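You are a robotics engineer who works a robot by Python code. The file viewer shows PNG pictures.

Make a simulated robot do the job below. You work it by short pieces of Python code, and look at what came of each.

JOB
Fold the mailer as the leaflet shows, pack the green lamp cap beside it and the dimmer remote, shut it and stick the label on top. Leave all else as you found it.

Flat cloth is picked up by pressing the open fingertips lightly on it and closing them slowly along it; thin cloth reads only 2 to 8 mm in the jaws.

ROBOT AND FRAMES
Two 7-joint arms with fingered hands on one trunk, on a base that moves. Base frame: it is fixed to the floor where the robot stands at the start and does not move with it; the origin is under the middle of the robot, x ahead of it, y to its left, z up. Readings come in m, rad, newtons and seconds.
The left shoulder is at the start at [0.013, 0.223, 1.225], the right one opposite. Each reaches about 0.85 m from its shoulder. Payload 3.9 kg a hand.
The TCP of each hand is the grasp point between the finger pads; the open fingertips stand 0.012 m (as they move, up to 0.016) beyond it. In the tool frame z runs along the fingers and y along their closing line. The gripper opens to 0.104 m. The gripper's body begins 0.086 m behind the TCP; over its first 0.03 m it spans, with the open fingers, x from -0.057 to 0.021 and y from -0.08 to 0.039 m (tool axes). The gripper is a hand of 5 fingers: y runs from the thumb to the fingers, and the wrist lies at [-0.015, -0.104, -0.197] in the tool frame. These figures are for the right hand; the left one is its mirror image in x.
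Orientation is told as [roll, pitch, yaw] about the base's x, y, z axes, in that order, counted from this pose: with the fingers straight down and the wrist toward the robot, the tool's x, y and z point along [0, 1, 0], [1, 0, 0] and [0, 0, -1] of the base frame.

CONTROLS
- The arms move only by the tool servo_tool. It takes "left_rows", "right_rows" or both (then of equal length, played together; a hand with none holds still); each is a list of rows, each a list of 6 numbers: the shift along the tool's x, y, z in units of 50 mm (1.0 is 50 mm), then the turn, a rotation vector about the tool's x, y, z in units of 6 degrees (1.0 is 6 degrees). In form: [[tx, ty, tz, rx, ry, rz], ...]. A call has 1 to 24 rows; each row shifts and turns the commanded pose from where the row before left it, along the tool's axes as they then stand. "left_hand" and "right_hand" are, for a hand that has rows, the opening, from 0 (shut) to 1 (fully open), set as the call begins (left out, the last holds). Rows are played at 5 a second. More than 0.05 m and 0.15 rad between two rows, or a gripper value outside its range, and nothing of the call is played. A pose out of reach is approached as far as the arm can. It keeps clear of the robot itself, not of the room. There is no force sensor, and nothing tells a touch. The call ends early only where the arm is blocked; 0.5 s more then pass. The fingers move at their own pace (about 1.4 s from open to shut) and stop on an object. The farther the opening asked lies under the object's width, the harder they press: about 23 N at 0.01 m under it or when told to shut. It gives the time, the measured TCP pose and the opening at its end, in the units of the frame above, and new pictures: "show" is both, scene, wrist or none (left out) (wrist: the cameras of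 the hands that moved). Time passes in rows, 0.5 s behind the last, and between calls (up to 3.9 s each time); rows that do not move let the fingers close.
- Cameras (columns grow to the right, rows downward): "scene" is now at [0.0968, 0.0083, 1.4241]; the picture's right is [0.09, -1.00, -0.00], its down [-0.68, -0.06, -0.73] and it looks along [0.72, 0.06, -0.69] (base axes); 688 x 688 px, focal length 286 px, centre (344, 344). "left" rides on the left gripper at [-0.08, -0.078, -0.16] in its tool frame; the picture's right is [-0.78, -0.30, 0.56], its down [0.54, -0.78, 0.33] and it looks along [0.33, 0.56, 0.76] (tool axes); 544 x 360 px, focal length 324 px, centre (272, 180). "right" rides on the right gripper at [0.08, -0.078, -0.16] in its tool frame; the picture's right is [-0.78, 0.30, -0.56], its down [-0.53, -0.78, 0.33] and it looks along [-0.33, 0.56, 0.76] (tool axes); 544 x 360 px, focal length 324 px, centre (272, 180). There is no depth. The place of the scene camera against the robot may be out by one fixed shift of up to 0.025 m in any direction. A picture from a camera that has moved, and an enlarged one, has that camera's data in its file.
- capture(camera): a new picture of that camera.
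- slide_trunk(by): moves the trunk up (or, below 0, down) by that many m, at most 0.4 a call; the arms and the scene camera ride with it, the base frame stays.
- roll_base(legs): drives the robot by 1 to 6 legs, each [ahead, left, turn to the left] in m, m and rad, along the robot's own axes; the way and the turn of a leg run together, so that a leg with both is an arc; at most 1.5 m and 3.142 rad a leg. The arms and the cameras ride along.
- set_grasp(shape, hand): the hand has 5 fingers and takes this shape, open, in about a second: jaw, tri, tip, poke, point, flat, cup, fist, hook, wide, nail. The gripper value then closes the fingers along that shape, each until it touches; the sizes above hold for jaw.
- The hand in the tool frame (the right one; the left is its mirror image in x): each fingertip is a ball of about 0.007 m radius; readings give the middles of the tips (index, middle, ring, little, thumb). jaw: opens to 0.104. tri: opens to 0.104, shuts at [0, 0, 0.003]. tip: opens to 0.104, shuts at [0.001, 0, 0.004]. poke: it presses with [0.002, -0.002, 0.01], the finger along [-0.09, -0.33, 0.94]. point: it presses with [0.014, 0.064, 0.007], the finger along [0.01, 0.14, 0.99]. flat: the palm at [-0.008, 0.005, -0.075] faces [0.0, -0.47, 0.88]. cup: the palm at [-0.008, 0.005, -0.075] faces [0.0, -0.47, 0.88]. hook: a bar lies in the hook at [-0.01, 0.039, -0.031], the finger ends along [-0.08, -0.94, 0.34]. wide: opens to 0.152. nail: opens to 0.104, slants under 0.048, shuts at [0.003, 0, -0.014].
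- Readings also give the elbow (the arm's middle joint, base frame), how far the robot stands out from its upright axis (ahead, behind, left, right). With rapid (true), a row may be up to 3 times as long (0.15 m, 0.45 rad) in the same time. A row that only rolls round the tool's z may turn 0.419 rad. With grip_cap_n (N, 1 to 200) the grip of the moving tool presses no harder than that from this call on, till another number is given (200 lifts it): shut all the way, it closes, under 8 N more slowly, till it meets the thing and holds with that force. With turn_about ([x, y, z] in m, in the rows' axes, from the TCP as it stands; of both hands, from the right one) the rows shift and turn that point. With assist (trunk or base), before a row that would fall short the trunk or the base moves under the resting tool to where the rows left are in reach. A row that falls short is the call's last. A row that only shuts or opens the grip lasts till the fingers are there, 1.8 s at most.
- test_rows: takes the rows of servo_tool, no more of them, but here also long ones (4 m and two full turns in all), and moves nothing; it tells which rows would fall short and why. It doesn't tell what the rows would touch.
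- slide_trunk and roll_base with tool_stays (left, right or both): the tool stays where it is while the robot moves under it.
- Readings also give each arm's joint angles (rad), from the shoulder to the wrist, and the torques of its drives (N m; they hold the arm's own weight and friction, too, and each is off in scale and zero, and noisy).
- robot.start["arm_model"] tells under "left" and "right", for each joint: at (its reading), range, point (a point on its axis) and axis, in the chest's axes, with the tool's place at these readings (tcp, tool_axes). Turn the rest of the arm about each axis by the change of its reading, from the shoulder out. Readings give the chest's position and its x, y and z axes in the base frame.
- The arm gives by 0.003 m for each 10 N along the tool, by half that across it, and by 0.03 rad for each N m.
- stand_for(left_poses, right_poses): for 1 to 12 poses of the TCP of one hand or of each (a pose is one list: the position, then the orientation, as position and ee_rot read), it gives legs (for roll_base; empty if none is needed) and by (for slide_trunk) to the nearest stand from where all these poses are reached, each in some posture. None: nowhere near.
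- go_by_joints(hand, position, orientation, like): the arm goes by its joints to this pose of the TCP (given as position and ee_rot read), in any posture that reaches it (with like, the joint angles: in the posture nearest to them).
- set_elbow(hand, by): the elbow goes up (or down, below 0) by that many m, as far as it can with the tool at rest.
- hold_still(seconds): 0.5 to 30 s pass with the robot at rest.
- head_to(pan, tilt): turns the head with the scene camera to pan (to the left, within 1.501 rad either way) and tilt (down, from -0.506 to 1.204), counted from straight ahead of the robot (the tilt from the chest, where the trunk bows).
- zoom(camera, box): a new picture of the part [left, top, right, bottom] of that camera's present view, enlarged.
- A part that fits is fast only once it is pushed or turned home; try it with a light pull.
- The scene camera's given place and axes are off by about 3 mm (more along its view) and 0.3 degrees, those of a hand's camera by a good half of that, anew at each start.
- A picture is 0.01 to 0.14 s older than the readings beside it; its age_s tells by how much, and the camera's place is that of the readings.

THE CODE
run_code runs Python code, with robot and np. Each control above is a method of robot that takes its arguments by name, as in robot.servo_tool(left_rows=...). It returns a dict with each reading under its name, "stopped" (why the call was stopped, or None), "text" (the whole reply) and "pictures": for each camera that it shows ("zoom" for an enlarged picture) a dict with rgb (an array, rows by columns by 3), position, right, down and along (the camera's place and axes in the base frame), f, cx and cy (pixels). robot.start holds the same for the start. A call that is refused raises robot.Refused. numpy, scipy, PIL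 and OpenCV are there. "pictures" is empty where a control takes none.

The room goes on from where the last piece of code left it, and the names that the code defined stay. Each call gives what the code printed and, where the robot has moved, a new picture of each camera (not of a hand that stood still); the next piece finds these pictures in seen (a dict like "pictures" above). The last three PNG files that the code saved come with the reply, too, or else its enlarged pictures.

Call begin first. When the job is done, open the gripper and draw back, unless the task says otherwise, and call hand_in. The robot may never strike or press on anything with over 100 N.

Request:
begin()

```text
The code runs in /workdir/runs/start0.
time_s: 0.0
left_position: [0.3755, 0.2195, 0.8894]
left_ee_rot: [-0.001, 0.001, -0.001]
left_width: 0.1035
left_shape: jaw
left_fingertips: [[-0.006, 0.0578, 0.0022], [0.0111, 0.0589, 0.0043], [0.0284, 0.0604, -0.0002], [0.0432, 0.0565, -0.0195], [-0.0003, -0.0588, 0.0023]]
left_joint angles: [0.028, 0.286, -0.112, 2.304, 0.161, -1.637, 0.272]
left_joint torques: [5.76, 2.57, 0.57, 5.79, -0.32, 0.81, -0.01]
left_elbow: [0.0396, 0.3138, 0.9102]
right_position: [0.4475, -0.1927, 0.9773]
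right_ee_rot: [-0.001, -0.001, 0.0]
right_width: 0.1035
right_shape: jaw
right_fingertips: [[0.0055, 0.0589, 0.0036], [-0.0107, 0.0591, 0.004], [-0.0284, 0.0595, -0.0001], [-0.0426, 0.0572, -0.0195], [-0.0001, -0.0591, 0.0019]]
right_joint angles: [0.857, 0.831, -0.873, 2.155, -2.477, 1.58, -2.147]
right_joint torques: [11.07, 4.34, 5.23, 2.53, -0.73, -0.28, -0.05]
right_elbow: [0.1961, -0.4569, 1.0789]
trunk travel left (down, up): [-0.339, 0.052]
robot x, y, heading: [0.0006, -0.0002, 0.004]
stands out: [0.524, 0.342, 0.375, 0.531]
chest position: [-0.0269, -0.0005, 1.226]
chest axes: [[0.9999, 0.0, -0.0113], [0.0, 1.0, 0.0004], [0.0113, -0.0004, 0.9999]]
head pan, tilt: [0.087, 0.745]
at 0 s; pictures: scene, right, left
```

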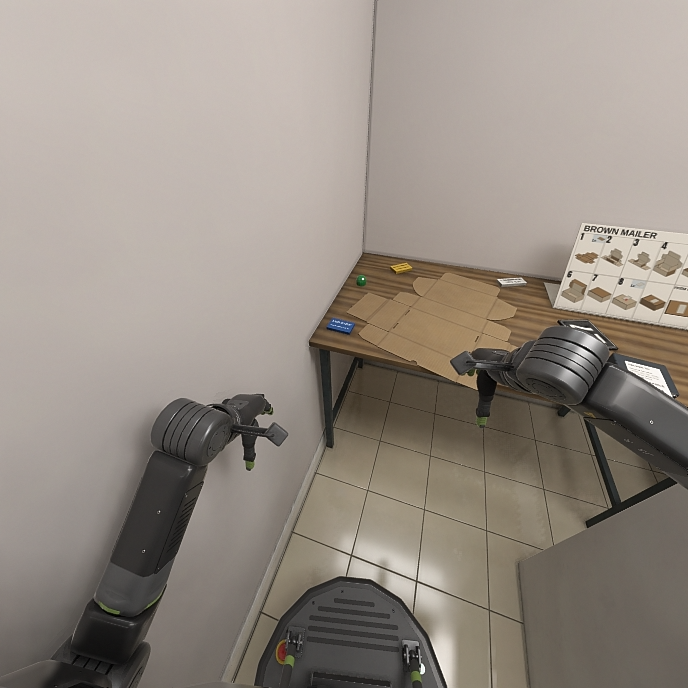

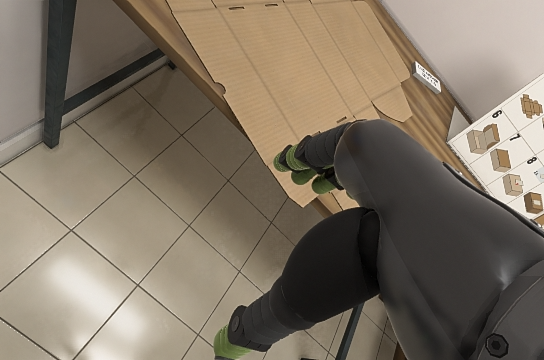

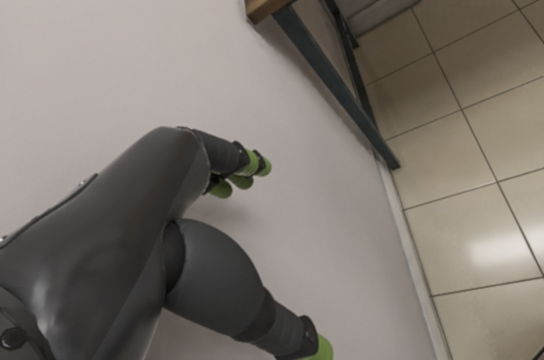

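```python
print(robot.start.keys())
print(robot.start['arm_model'])
from PIL import Image
r=robot.head_to(pan=-0.5,tilt=0.6)
print(r['text'])
Image.fromarray(r['pictures']['scene']['rgb']).save('a.png')
print({k:v for k,v in r['pictures']['scene'].items() if k!='rgb'})
```

```text
dict_keys(['stopped', 'text', 'time_s', 'left_position', 'left_ee_rot', 'left_width', 'left_shape', 'left_fingertips', 'left_joint angles', 'left_joint torques', 'left_elbow', 'right_position', 'right_ee_rot', 'right_width', 'right_shape', 'right_fingertips', 'right_joint angles', 'right_joint torques', 'right_elbow', 'trunk travel left (down, up)', 'robot x, y, heading', 'stands out', 'chest position', 'chest axes', 'head pan, tilt', 'pictures', 'arm_model'])
{'left': {'at': [0.0274, 0.28571, -0.11222, 2.30453, 0.16144, -1.63694, 0.27245], 'range': [[-1.15192, 2.96706], [-0.40143, 2.56563], [-2.56563, 2.56563], [0.03491, 2.51327], [-2.86234, 2.86234], [-2.00713, 2.00713], [-3.00197, 3.00197]], 'point': [[0.0398, 0.154, 0.0006], [0.0398, 0.2235, 0.0005], [0.0424, 0.2512, -0.0937], [0.0683, 0.3136, -0.3138], [0.1518, 0.2904, -0.2662], [0.2999, 0.2352, -0.1348], [0.3335, 0.2352, -0.1783]], 'axis': [[0.0, -1.0, 0.0004], [0.9996, 0.0, 0.0275], [-0.0264, -0.2814, 0.9592], [-0.1043, -0.9535, -0.2826], [-0.7206, 0.2683, -0.6393], [-0.2131, -0.9632, -0.164], [-0.6107, 0.0003, 0.7919]], 'slides': [False, False, False, False, False, False, False], 'tcp': [0.4066, 0.2201, -0.3308], 'tool_axes': [[0.0, 1.0, -0.0003], [0.9999, 0.0, 0.0112], [0.0112, -0.0003, -0.9999]]}, 'right': {'at': [0.85608, 0.8299, -0.87284, 2.15513, -2.47697, 1.5797, -2.14763], 'range': [[-1.15192, 2.96706], [-0.40143, 2.56563], [-2.56563, 2.56563], [0.03491, 2.51327], [-2.86234, 2.86234], [-2.00713, 2.00713], [-3.00197, 3.00197]], 'point':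 [[0.0398, -0.1531, 0.0007], [0.0398, -0.2226, 0.0007], [0.0899, -0.2951, -0.0427], [0.2238, -0.454, -0.1418], [0.2829, -0.3795, -0.115], [0.3705, -0.2071, -0.0452], [0.4041, -0.2071, -0.0888]], 'axis': [[0.0, -1.0, 0.0004], [-0.6553, -0.0003, -0.7554], [0.5098, -0.7381, -0.4419], [0.1438, -0.4334, 0.8897], [0.4262, 0.8385, 0.3395], [-0.664, 0.5449, -0.512], [0.6105, -0.0003, -0.792]], 'slides': [False, False, False, False, False, False, False], 'tcp': [0.4771, -0.1922, -0.2413], 'tool_axes': [[-0.0002, 1.0, -0.0005], [0.9999, 0.0002, 0.0109], [0.0109, -0.0005, -0.9999]]}}
time_s: 1.4
left_position: [0.3756, 0.2192, 0.8897]
left_ee_rot: [-0.001, 0.001, -0.001]
left_width: 0.1035
left_shape: jaw
left_fingertips: [[-0.006, 0.0578, 0.0022], [0.0111, 0.0589, 0.0043], [0.0284, 0.0604, -0.0002], [0.0432, 0.0565, -0.0195], [-0.0003, -0.0588, 0.0023]]
left_joint angles: [0.03, 0.284, -0.113, 2.306, 0.161, -1.639, 0.272]
left_joint torques: [5.84, 2.75, 0.78, 5.73, -0.27, 0.83, -0.01]
left_elbow: [0.0379, 0.3138, 0.9135]
right_position: [0.4476, -0.1932, 0.9776]
right_ee_rot: [-0.001, -0.001, 0.0]
right_width: 0.1035
right_shape: jaw
right_fingertips: [[0.0055, 0.0589, 0.0036], [-0.0107, 0.0591, 0.004], [-0.0284, 0.0595, -0.0001], [-0.0426, 0.0572, -0.0195], [-0.0001, -0.0591, 0.0019]]
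right_joint angles: [0.857, 0.831, -0.873, 2.154, -2.475, 1.58, -2.149]
right_joint torques: [11.14, 4.61, 4.96, 2.42, -0.78, -0.31, 0.02]
right_elbow: [0.1932, -0.4559, 1.0844]
trunk travel left (down, up): [-0.339, 0.052]
robot x, y, heading: [0.0006, -0.0002, 0.004]
stands out: [0.524, 0.342, 0.375, 0.531]
chest position: [-0.0269, -0.0005, 1.226]
chest axes: [[0.9999, 0.0, -0.0113], [0.0, 1.0, 0.0004], [0.0113, -0.0004, 0.9999]]
head pan, tilt: [-0.499, 0.6]
{'position': array([ 0.0916, -0.0528,  1.4395]), 'right': array([-0.4784, -0.8781,  0.005 ]), 'down': array([-0.5049,  0.2704, -0.8197]), 'along': array([ 0.7185, -0.3947, -0.5727]), 'f': 286.0, 'cx': 344.0, 'cy': 344.0, 'age_s': 0.043}
at 1 s; pictures: scene, a.png
```

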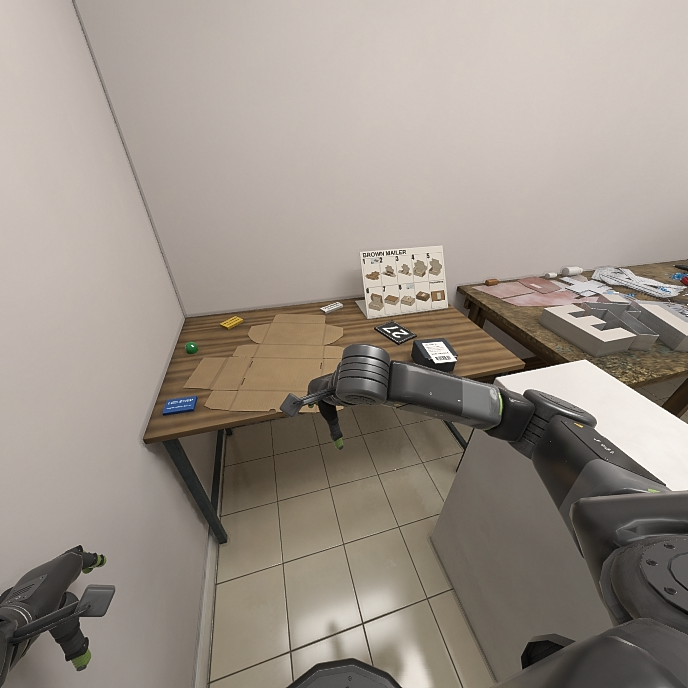

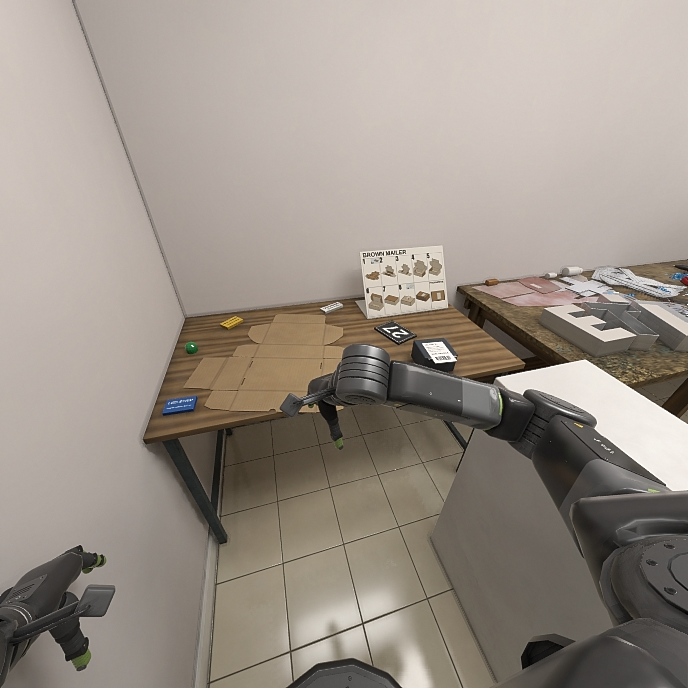

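```python
def Z(box,name,cam='scene'):
    r=robot.zoom(camera=cam,box=box)
    p=r['pictures']['zoom']
    Image.fromarray(p['rgb']).save(name)
    return p
p=Z([350,235,460,345],'a.png')
print(p['rgb'].shape,{k:v for k,v in p.items() if k!='rgb'})
p=Z([150,280,350,480],'b.png')
p=Z([310,270,470,430],'c.png')
```

```text
(688, 688, 3) {'position': array([ 0.0916, -0.0528,  1.4395]), 'right': array([-0.4784, -0.8781,  0.005 ]), 'down': array([-0.5049,  0.2704, -0.8197]), 'along': array([ 0.7185, -0.3947, -0.5727]), 'f': 1788.6, 'cx': -37.5, 'cy': 681.7, 'age_s': 0.043}
at 1 s; pictures: a.png, b.png, c.png
```

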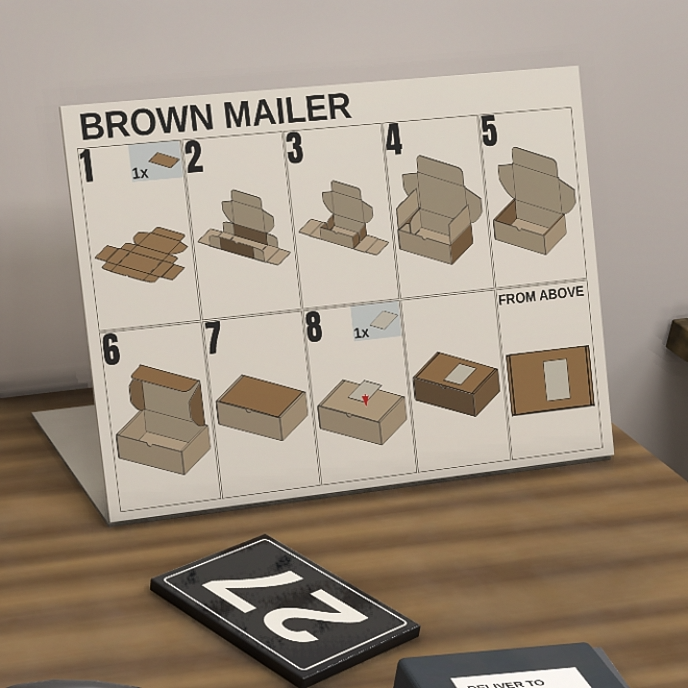

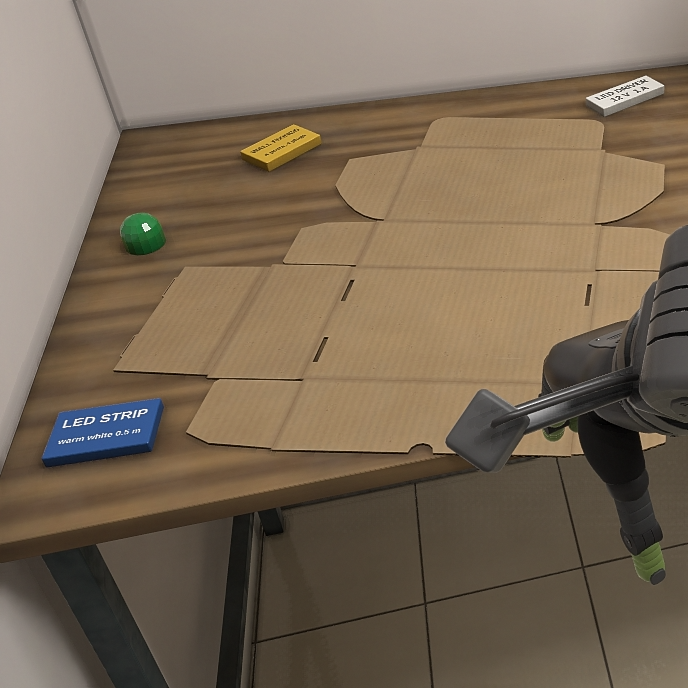

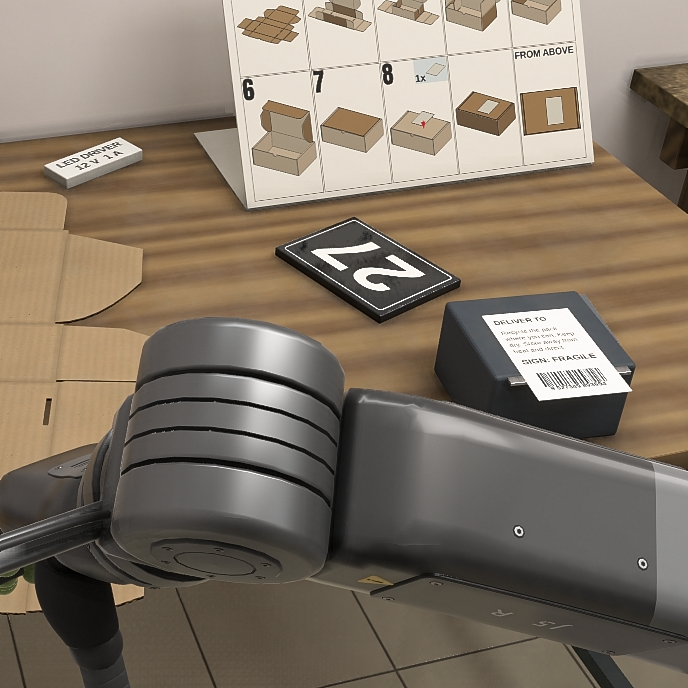

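```python
p=Z([360,250,405,295],'a.png')
p=Z([398,246,448,296],'b.png')
p=Z([362,276,412,326],'c.png')
```

```text
at 1 s; pictures: a.png, b.png, c.png
```

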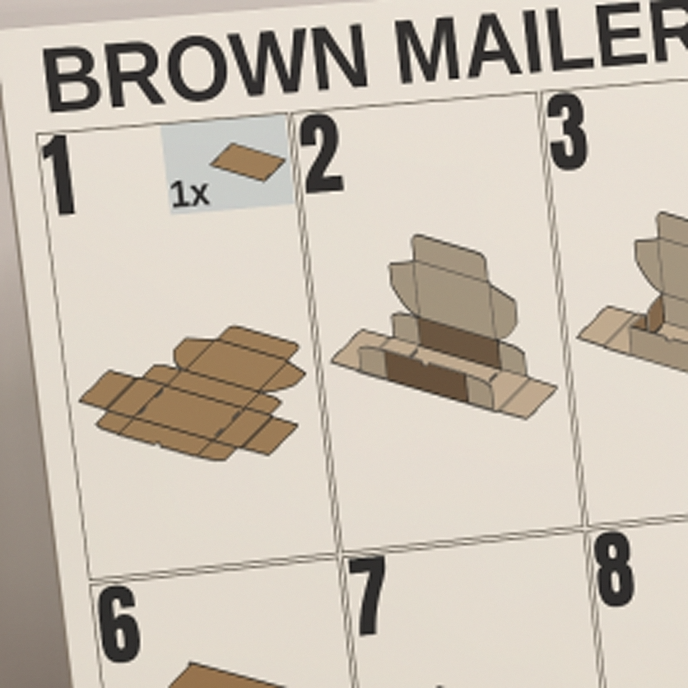

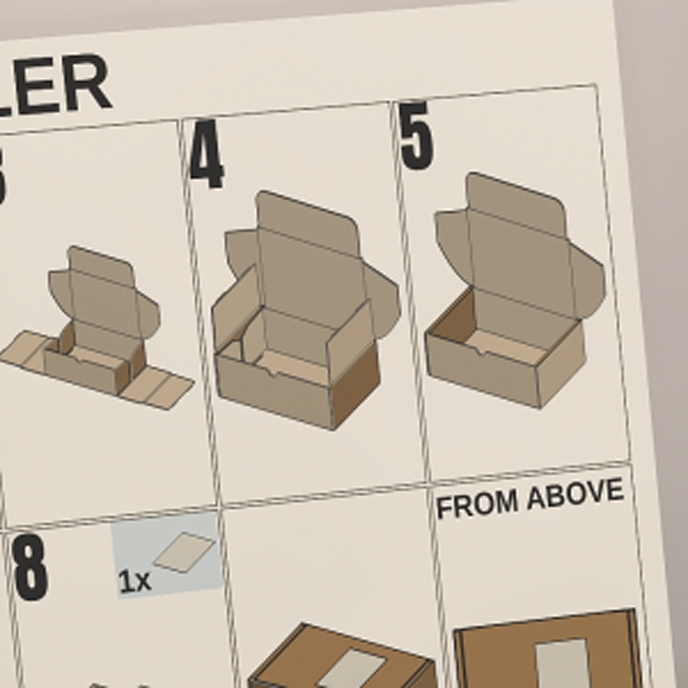

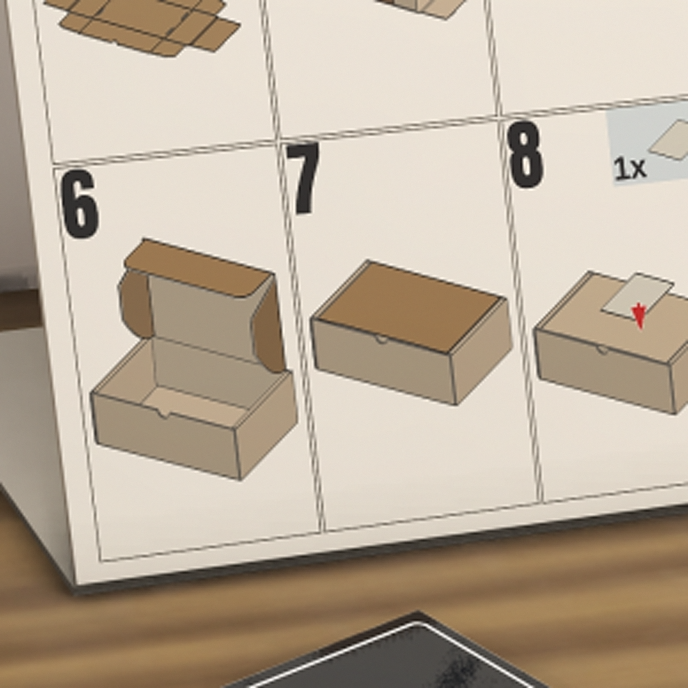

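```python
r=robot.head_to(pan=-1.3,tilt=0.6)
Image.fromarray(r['pictures']['scene']['rgb']).save('a.png')
print({k:v for k,v in r['pictures']['scene'].items() if k!='rgb'})
p=Z([180,250,400,470],'b.png')
r=robot.head_to(pan=1.4,tilt=0.8)
```

```text
{'position': array([ 0.0251, -0.1057,  1.4402]), 'right': array([-0.9631, -0.2691,  0.0107]), 'down': array([-0.1611,  0.5439, -0.8235]), 'along': array([ 0.2157, -0.7948, -0.5672]), 'f': 286.0, 'cx': 344.0, 'cy': 344.0, 'age_s': 0.047}
at 6 s; pictures: scene, a.png, b.png
```

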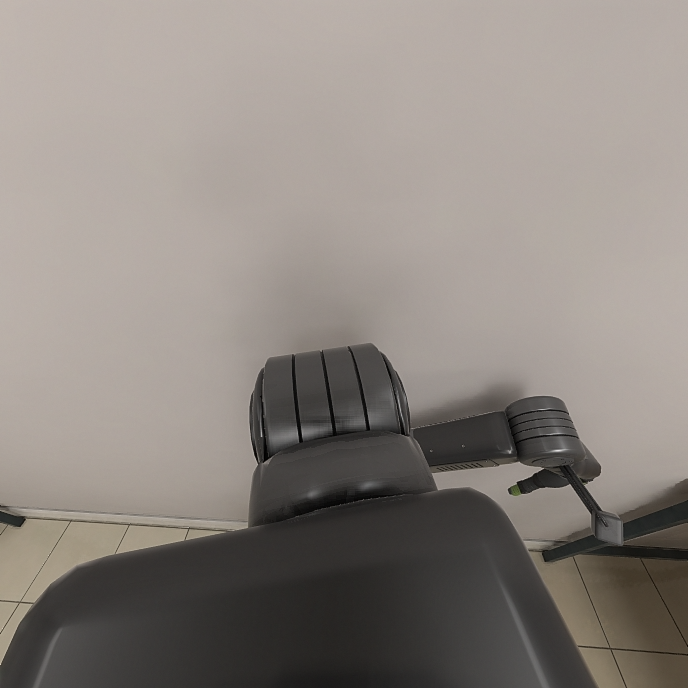

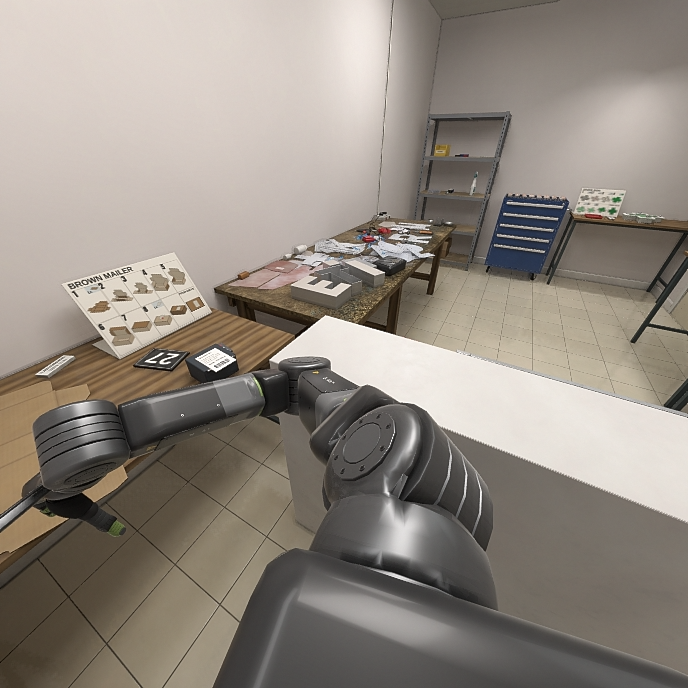

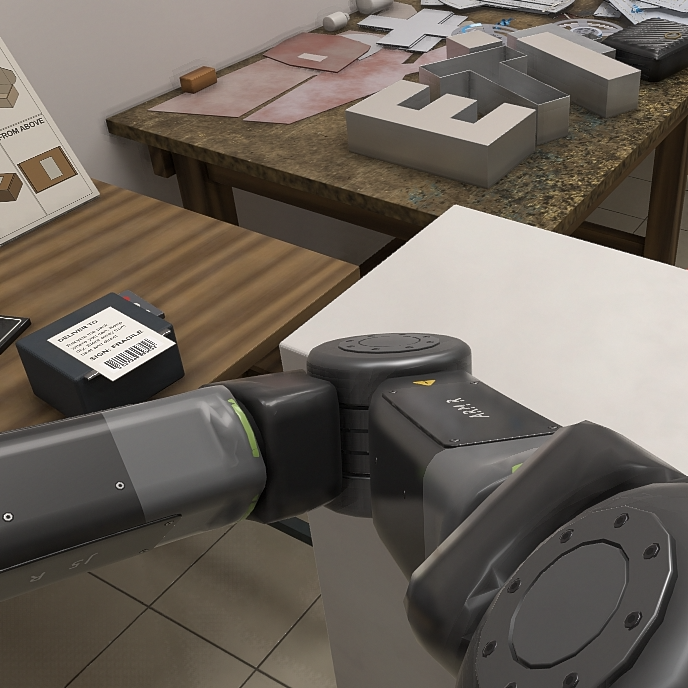

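```python
import cv2
from scipy.spatial.transform import Rotation as Rot
def ray(p,u,v):
    d=np.array(p['along'])+np.array(p['right'])*(u-p['cx'])/p['f']+np.array(p['down'])*(v-p['cy'])/p['f']
    return np.array(p['position']),d/np.linalg.norm(d)
def onz(p,u,v,z):
    o,d=ray(p,u,v); return o+d*(z-o[2])/d[2]
def proj(p,X):
    d=np.array(X)-np.array(p['position']); w=d@np.array(p['along'])
    return np.array([p['cx']+p['f']*(d@np.array(p['right']))/w,p['cy']+p['f']*(d@np.array(p['down']))/w])
def tri(*obs):
    A=np.zeros((3,3));b=np.zeros(3)
    for p,u,v in obs:
        o,d=ray(p,u,v);M=np.eye(3)-np.outer(d,d);A+=M;b+=M@o
    X=np.linalg.solve(A,b)
    return X,[np.linalg.norm(np.cross(X-ray(p,u,v)[0],ray(p,u,v)[1])) for p,u,v in obs]
np.set_printoptions(precision=4,suppress=True)
r=robot.head_to(pan=-0.7,tilt=0.8)
S1=r['pictures']['scene']
S0=robot.start['pictures']['scene']
print('leg foot',onz(S0,330,447,0),'wall base',onz(S0,322,445,0),onz(S0,225,680,0))
print('cab foot',onz(S0,518,562,0),onz(S0,532,686,0))
for z in (0.7,0.75,0.8):
    print(z,onz(S0,309,343,z),onz(S0,364,253,z))
p=Z([340,260,420,340],'a.png')
```

```text
leg foot [0.8088 0.1468 0.    ] wall base [0.8162 0.1902 0.    ] [-0.0096  0.3872  0.    ]
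cab foot [ 0.3913 -0.6644  0.    ] [ 0.0644 -0.5961  0.    ]
0.7 [0.8555 0.2062 0.7   ] [1.6062 0.0303 0.7   ]
0.75 [0.8031 0.1926 0.75  ] [1.502  0.0288 0.75  ]
0.8 [0.7507 0.1789 0.8   ] [1.3977 0.0273 0.8   ]
at 8 s; pictures: scene, a.png
```

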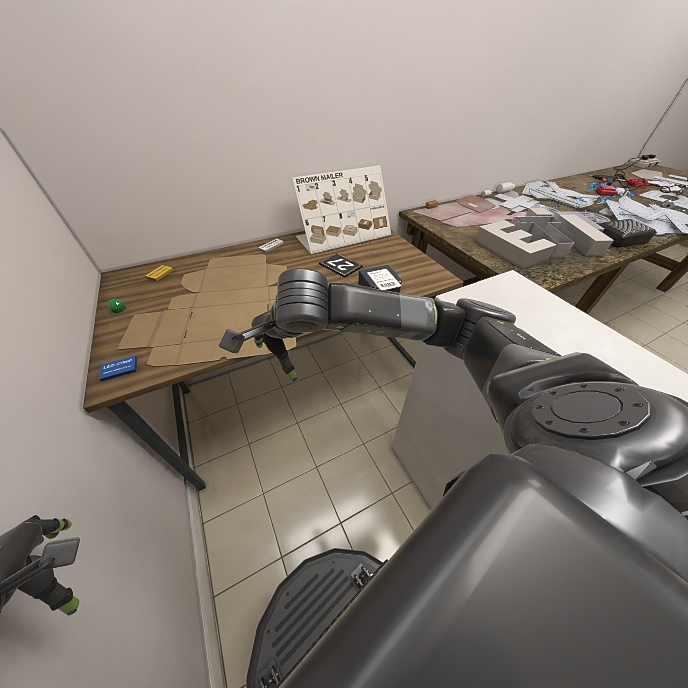

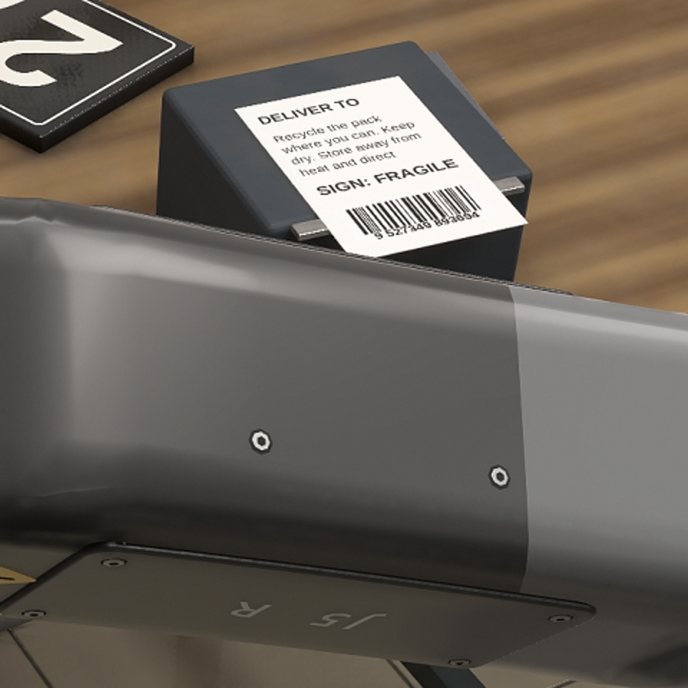

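```python
TH=-0.234
def Rz(a): return np.array([[np.cos(a),-np.sin(a),0],[np.sin(a),np.cos(a),0],[0,0,1]])
def ortho(p,z,x0,x1,y0,y1,res,name=None,th=None,org=(0,0),grid=0.1):
    th=TH if th is None else th
    xs=np.arange(x1,x0,-res); ys=np.arange(y1,y0,-res)
    Y,X=np.meshgrid(ys,xs)
    P=np.stack([X,Y,np.full_like(X,z)],-1)@Rz(th).T+np.array([org[0],org[1],0])
    d=P-np.array(p['position']); w=d@np.array(p['along'])
    u=p['cx']+p['f']*(d@np.array(p['right']))/w; v=p['cy']+p['f']*(d@np.array(p['down']))/w
    u[w<0]=-10
    im=cv2.remap(np.ascontiguousarray(p['rgb']),(u-0.5).astype(np.float32),(v-0.5).astype(np.float32),cv2.INTER_CUBIC)
    if grid:
        ov=im.copy()
        for x in np.arange(np.ceil(x0/grid)*grid,x1,grid):
            i=int(round((x1-x)/res)); cv2.line(ov,(0,i),(im.shape[1],i),(0,255,255),1); cv2.putText(im,'%.2f'%x,(2,i-2),0,0.4,(255,0,0),1)
        for y in np.arange(np.ceil(y0/grid)*grid,y1,grid):
            j=int(round((y1-y)/res)); cv2.line(ov,(j,0),(j,im.shape[0]),(0,255,255),1); cv2.putText(im,'%.2f'%y,(j+2,12),0,0.4,(255,0,0),1)
        im=cv2.addWeighted(im,0.75,ov,0.25,0)
    if name: Image.fromarray(im).save(name)
    return im
r=robot.head_to(pan=-0.5,tilt=0.7)
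p=Z([120,220,540,520],'b.png')
ortho(p,0.75,0.4,1.6,-1.1,0.5,0.0016,'a.png');
```

```text
at 9 s; pictures: scene, b.png, a.png
```

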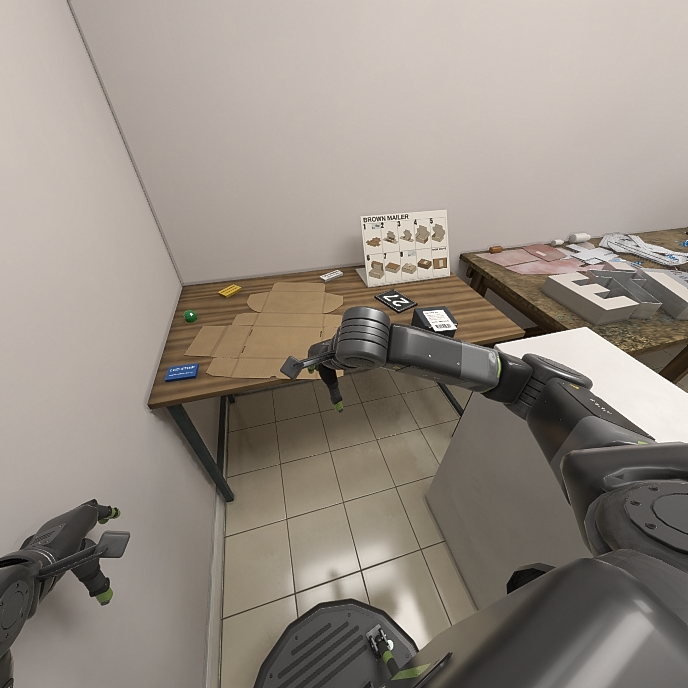

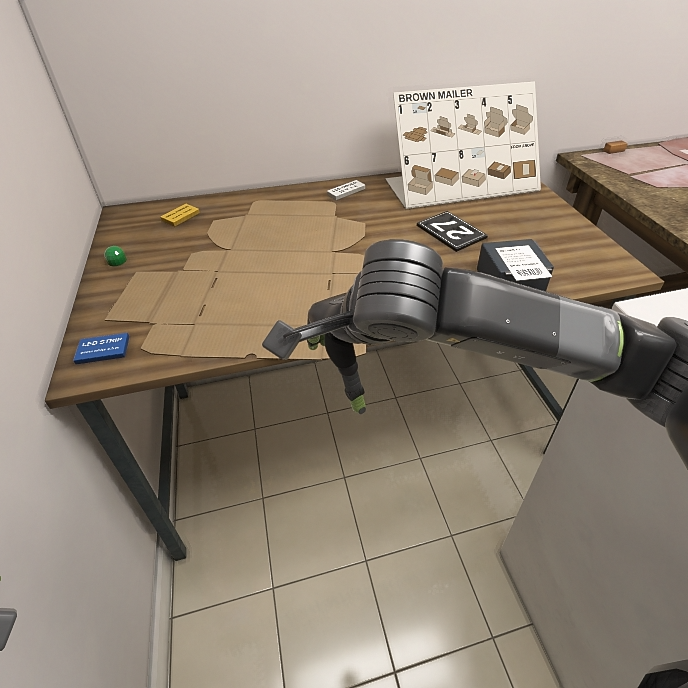

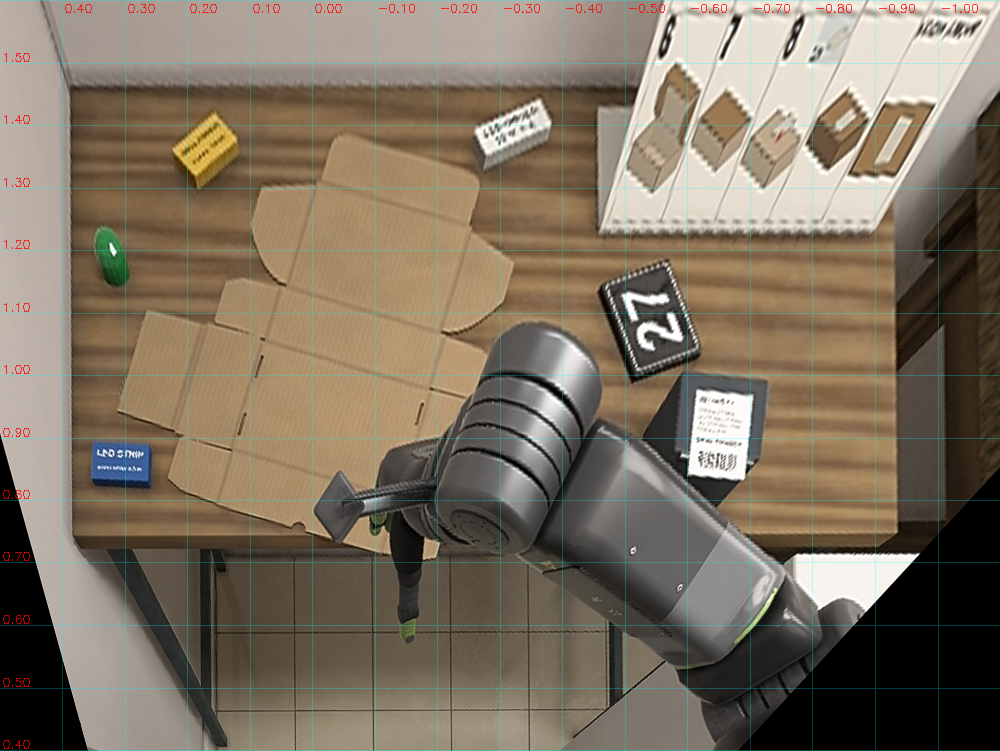

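```python
R0=np.array([[0,1,0],[1,0,0],[0,0,-1.]]).T
def rpy2R(e): return Rot.from_euler('xyz',e).as_matrix()@R0
def R2rpy(R): return Rot.from_matrix(R@R0.T).as_euler('xyz')
RT=Rz(TH)
def b2t(p): return RT.T@np.array(p)
def t2b(p): return RT@np.array(p)
ST={'r':r}
def upd(r):
    ST['r']=r
    if r.get('stopped'): print('STOPPED:',r['stopped'])
    return r
def pose(h):
    r=ST['r']; return b2t(r[h+'_position']), RT.T@rpy2R(r[h+'_ee_rot'])
def stat():
    r=ST['r']
    for h in ('left','right'):
        p,R=pose(h)
        print(h,'p',p,'rpy',np.degrees(R2rpy(R)).round(1),'w',r[h+'_width'],r[h+'_shape'],'elb',b2t(r[h+'_elbow']).round(3),'q',r[h+'_joint angles'])
    x,y,a=r['robot x, y, heading']
    print('base',b2t([x,y,0])[:2],round(a-TH,4),'chest',b2t(r['chest position']),'t',r['time_s'],'out',r['stands out'],'trunk',r['trunk travel left (down, up)'])
stat()
pp=seen['scene']
for z in (0.85,0.9,0.95,1.0): print(z,b2t(onz(pp,497,345,z)),b2t(onz(pp,586,328,z)))
print(b2t(onz(pp,425,498,0)),b2t(onz(pp,235,500,0)))
upd(robot.set_elbow(hand='right',by=-0.10)); stat()
```

```text
left p [0.3145 0.3003 0.8897] rpy [ 0.1  0.1 13.3] w 0.1035 jaw elb [-0.036  0.314  0.914] q [0.028, 0.284, -0.113, 2.306, 0.161, -1.639, 0.272]
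right p [ 0.4802 -0.0841  0.9776] rpy [-0.1 -0.1 13.4] w 0.1035 jaw elb [ 0.294 -0.399  1.084] q [0.857, 0.831, -0.873, 2.154, -2.475, 1.58, -2.149]
base [ 0.0006 -0.0001] 0.238 chest [-0.0261 -0.0067  1.226 ] t 9.2 out [0.524, 0.342, 0.375, 0.531] trunk [-0.339, 0.052]
0.85 [ 0.6203 -0.6672  0.85  ] [ 0.6184 -1.0136  0.85  ]
0.9 [ 0.575 -0.612  0.9  ] [ 0.5733 -0.9285  0.9   ]
0.95 [ 0.5298 -0.5569  0.95  ] [ 0.5282 -0.8435  0.95  ]
1.0 [ 0.4845 -0.5018  1.    ] [ 0.4832 -0.7585  1.    ]
[ 0.5264 -0.5494  0.    ] [0.7503 0.3148 0.    ]
left p [0.3144 0.3008 0.8897] rpy [-0.1  0.1 13.3] w 0.1035 jaw elb [-0.036  0.314  0.914] q [0.028, 0.284, -0.113, 2.304, 0.161, -1.639, 0.272]
right p [ 0.4796 -0.0833  0.9774] rpy [ 0.2  0.1 13.4] w 0.1035 jaw elb [ 0.259 -0.323  0.987] q [0.546, 0.508, -0.421, 2.154, -2.717, 1.803, -2.519]
base [ 0.0006 -0.0001] 0.238 chest [-0.0259 -0.0063  1.2259] t 10.4 out [0.524, 0.342, 0.375, 0.449] trunk [-0.339, 0.052]
at 10 s; pictures: scene
```

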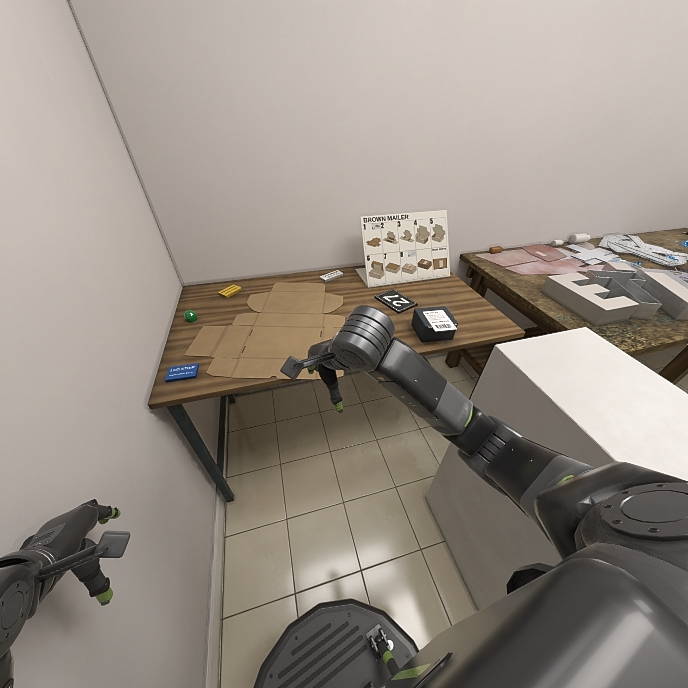

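```python
def base_t():
    x,y,a=ST['r']['robot x, y, heading']; p=b2t([x,y,0]); return p[0],p[1],a-TH
def drive(X,Y,A=0.0,**kw):
    x,y,a=base_t()
    d=Rz(a).T@np.array([X-x,Y-y,0])
    legs=[]
    if np.hypot(d[0],d[1])>0.002: legs.append([float(d[0]),float(d[1]),0.0])
    if abs(A-a)>0.004: legs.append([0.0,0.0,float(A-a)])
    return upd(robot.roll_base(legs=legs,**kw))
drive(0.05,-0.06,0); stat()
upd(robot.head_to(pan=0,tilt=0.8));
```

```text
left p [0.4252 0.1586 0.8895] rpy [ 0.2 -0.1  0.1] w 0.1035 jaw elb [0.088 0.253 0.91 ] q [0.028, 0.286, -0.113, 2.304, 0.161, -1.637, 0.272]
right p [ 0.4966 -0.2539  0.9772] rpy [-0.1  0.  -0.1] w 0.1035 jaw elb [ 0.227 -0.437  0.988] q [0.55, 0.51, -0.426, 2.154, -2.719, 1.803, -2.515]
base [ 0.0498 -0.0598] 0.002 chest [ 0.0225 -0.0613  1.2252] t 12.5 out [0.524, 0.342, 0.375, 0.45] trunk [-0.34, 0.052]
at 14 s; pictures: scene, right, left
```

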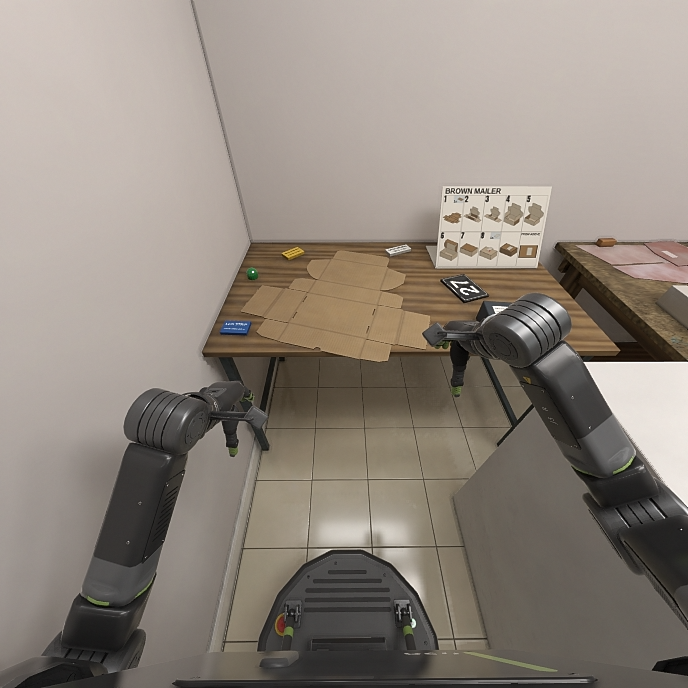

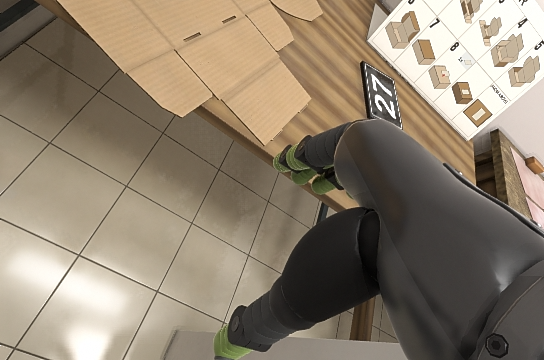

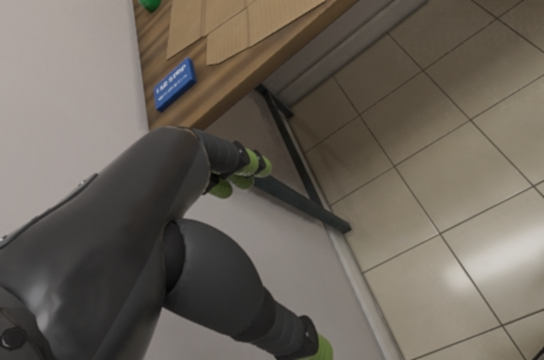

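```python
PA=Z([190,170,480,460],'a.png')
drive(0.40,-0.06,0); stat()
upd(robot.head_to(pan=0,tilt=0.85));
PB=Z([130,180,580,630],'b.png')
```

```text
left p [0.7748 0.1568 0.8894] rpy [ 0.1  0.1 -0.2] w 0.1035 jaw elb [0.44  0.253 0.912] q [0.028, 0.286, -0.113, 2.304, 0.161, -1.637, 0.272]
right p [ 0.8448 -0.2561  0.9776] rpy [ 0.1  0.1 -0.2] w 0.1038 jaw elb [ 0.573 -0.436  0.988] q [0.55, 0.51, -0.426, 2.154, -2.719, 1.803, -2.517]
base [ 0.398  -0.0646] -0.007 chest [ 0.3717 -0.0611  1.2251] t 16.7 out [0.525, 0.342, 0.375, 0.45] trunk [-0.34, 0.052]
at 18 s; pictures: scene, right, left, a.png, b.png
```

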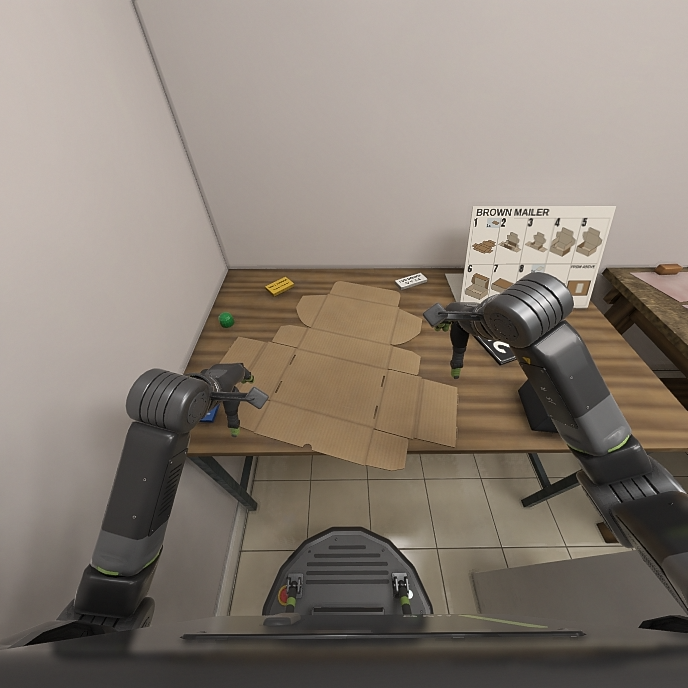

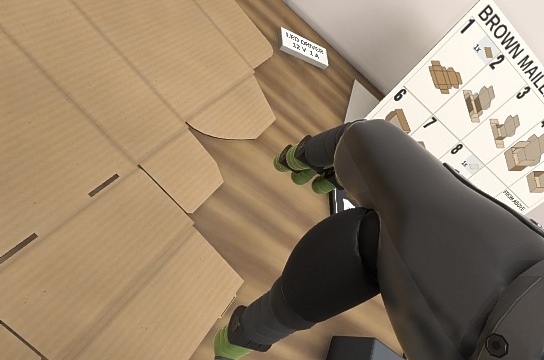

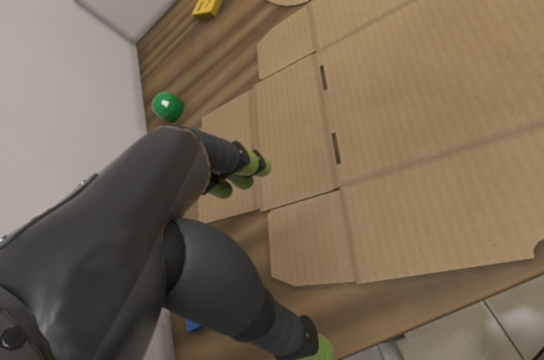

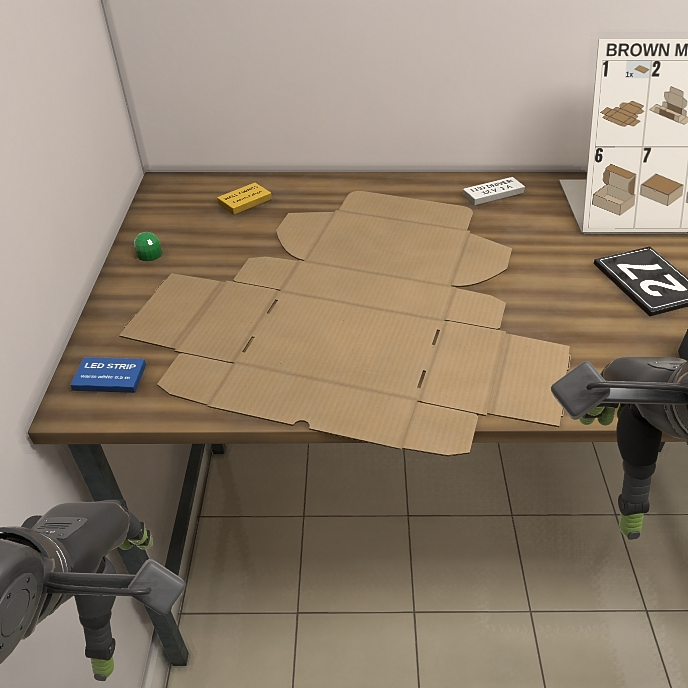

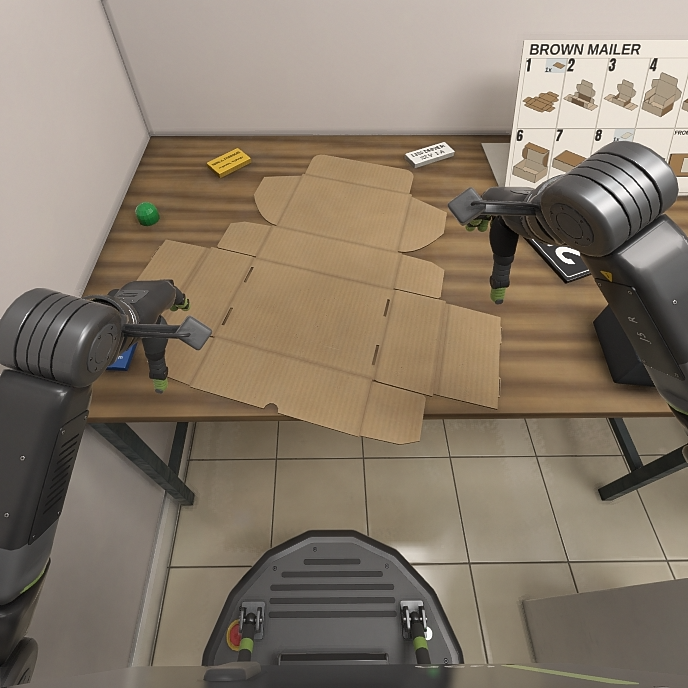

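```python
import pickle
L1=seen['left'];R1=seen['right']
for n,a,b,c in [('lf',(272,306),(248,273),(L1,323,77)),('ln',(248,344),(226,316),(L1,336,148)),('rf',(436,337),(386,307),(R1,103,185))]:
    X,e=tri((PA,*a),(PB,*b)); print(n,b2t(X),e, 'wrist',[b2t(onz(*c,z)) for z in (0.74,0.75,0.76)])
pz=Z([400,195,630,330],'a.png')
ortho(PB,0.75,0.65,1.5,-0.55,0.42,0.001,'b.png');
```

```text
lf [0.9807 0.081  0.7761] [np.float64(7.22121367063571e-05), np.float64(7.221213670632877e-05)] wrist [array([1.0129, 0.0921, 0.74  ]), array([1.0028, 0.0915, 0.75  ]), array([0.9926, 0.091 , 0.76  ])]
ln [0.8845 0.1061 0.7822] [np.float64(0.0003269355454233466), np.float64(0.0003269355454233863)] wrist [array([0.9095, 0.1223, 0.74  ]), array([0.9027, 0.1208, 0.75  ]), array([0.8958, 0.1193, 0.76  ])]
rf [ 0.9036 -0.1656  0.7786] [np.float64(0.000183372064210714), np.float64(0.00018337206421067254)] wrist [array([ 0.9126, -0.1525,  0.74  ]), array([ 0.9089, -0.1531,  0.75  ]), array([ 0.9053, -0.1537,  0.76  ])]
at 18 s; pictures: a.png, b.png
```

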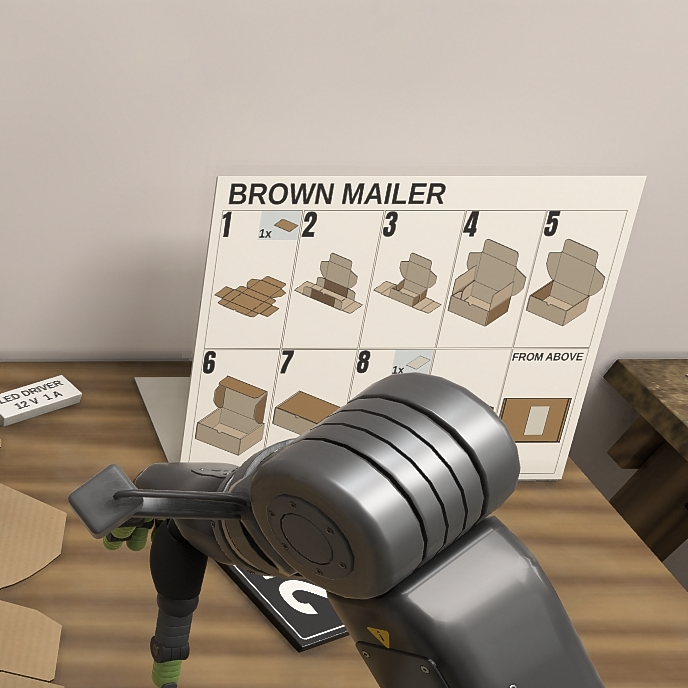

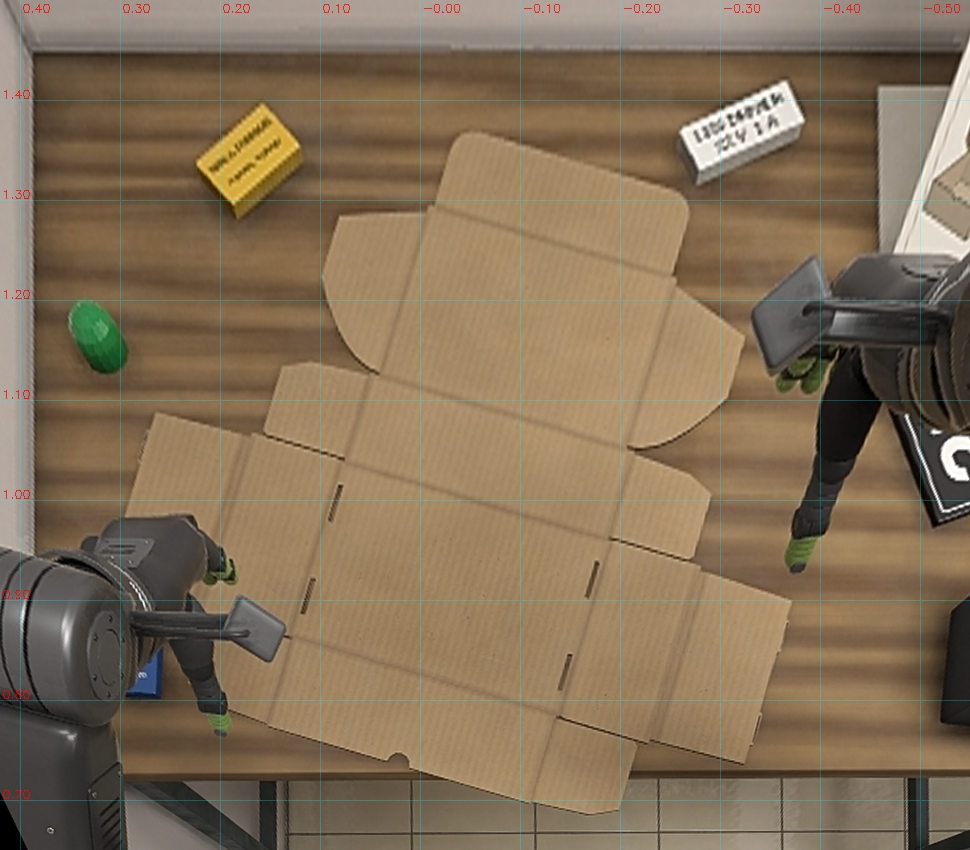

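```python
from scipy.spatial.transform import Slerp
CMD={}
def sync(*hs):
    for h in (hs or ('left','right')): CMD[h]=pose(h)
def ori(roll=0,pitch=0,yaw=0): return rpy2R(np.radians([roll,pitch,yaw]))
def mkrows(start,poses):
    rows=[];p,R=start
    for p2,R2 in poses:
        rows.append([float(v) for v in np.r_[R.T@(p2-p)/0.05,Rot.from_matrix(R.T@R2).as_rotvec()/np.radians(6)]]); p,R=p2,R2
    return rows
def interp(a,b,n):
    rv=Rot.from_matrix(a[1].T@b[1]).as_rotvec()
    return [(a[0]+(b[0]-a[0])*k/n, a[1]@Rot.from_rotvec(rv*k/n).as_matrix()) for k in range(1,n+1)]
def nsteps(a,b,step,astep):
    return max(1,int(np.ceil(np.linalg.norm(b[0]-a[0])/step-1e-6)),int(np.ceil(Rot.from_matrix(a[1].T@b[1]).magnitude()/astep-1e-6)))
def play(left=None,right=None,lg=None,rg=None,show='none',**kw):
    P={h:list(v) for h,v in (('left',left),('right',right)) if v}
    if lg is not None and 'left' not in P: P['left']=[CMD['left']]
    if rg is not None and 'right' not in P: P['right']=[CMD['right']]
    n=max(len(v) for v in P.values())
    for h in P: P[h]+= [P[h][-1]]*(n-len(P[h]))
    for i in range(0,n,24):
        a=dict(kw)
        for h in P: a[h+'_rows']=mkrows(CMD[h],P[h][i:i+24])
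        if lg is not None: a['left_hand']=float(lg)
        if rg is not None: a['right_hand']=float(rg)
        if show!='none' and i+24>=n: a['show']=show
        r=upd(robot.servo_tool(**a))
        if r.get('stopped'):
            print(r['text'][:600]); sync(*P.keys()); raise RuntimeError('stopped')
        for h in P: CMD[h]=P[h][i:i+24][-1]
    return r
def tgt(h,t,cur=None):
    cur=cur or CMD[h]
    if isinstance(t,tuple) and len(t)==2: return (np.array(t[0],float) if t[0] is not None else cur[0], t[1] if t[1] is not None else cur[1])
    return (np.array(t,float),cur[1])
def go(left=None,right=None,step=0.03,astep=0.12,quiet=False,**kw):
    T={h:tgt(h,t) for h,t in (('left',left),('right',right)) if t is not None}
    n=max(nsteps(CMD[h],T[h],step,astep) for h in T)
    r=play(**{h:interp(CMD[h],T[h],n) for h in T},**kw)
    if not quiet: err(*T.keys())
    return r
def err(*hs):
    for h in hs or ('left','right'):
        p,R=pose(h); print(h,'at',p,'err mm',((p-CMD[h][0])*1000).round(1),'deg',np.degrees(Rot.from_matrix(R@CMD[h][1].T).as_rotvec()).round(1),'w',ST['r'][h+'_width'],'elb',b2t(ST['r'][h+'_elbow']).round(3))
def rel(h,d): return CMD[h][0]+np.array(d)
def cap(c): return robot.capture(camera=c)['pictures'][c]
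def save(p,n): Image.fromarray(p['rgb'] if isinstance(p,dict) else p).save(n)
sync()
go(left=((0.90,0.10,0.93),ori()),right=((0.86,-0.16,0.93),ori()))
L2=cap('left');R2=cap('right')
```

```text
left at [0.9041 0.1001 0.9311] err mm [4.1 0.1 1.1] deg [ 0.1  0.1 -0.2] w 0.1037 elb [0.576 0.228 0.951]
right at [ 0.8601 -0.1595  0.9303] err mm [0.1 0.5 0.3] deg [ 0.1  0.1 -0.2] w 0.1038 elb [ 0.62  -0.421  1.014]
at 20 s; pictures: scene, right, left
```

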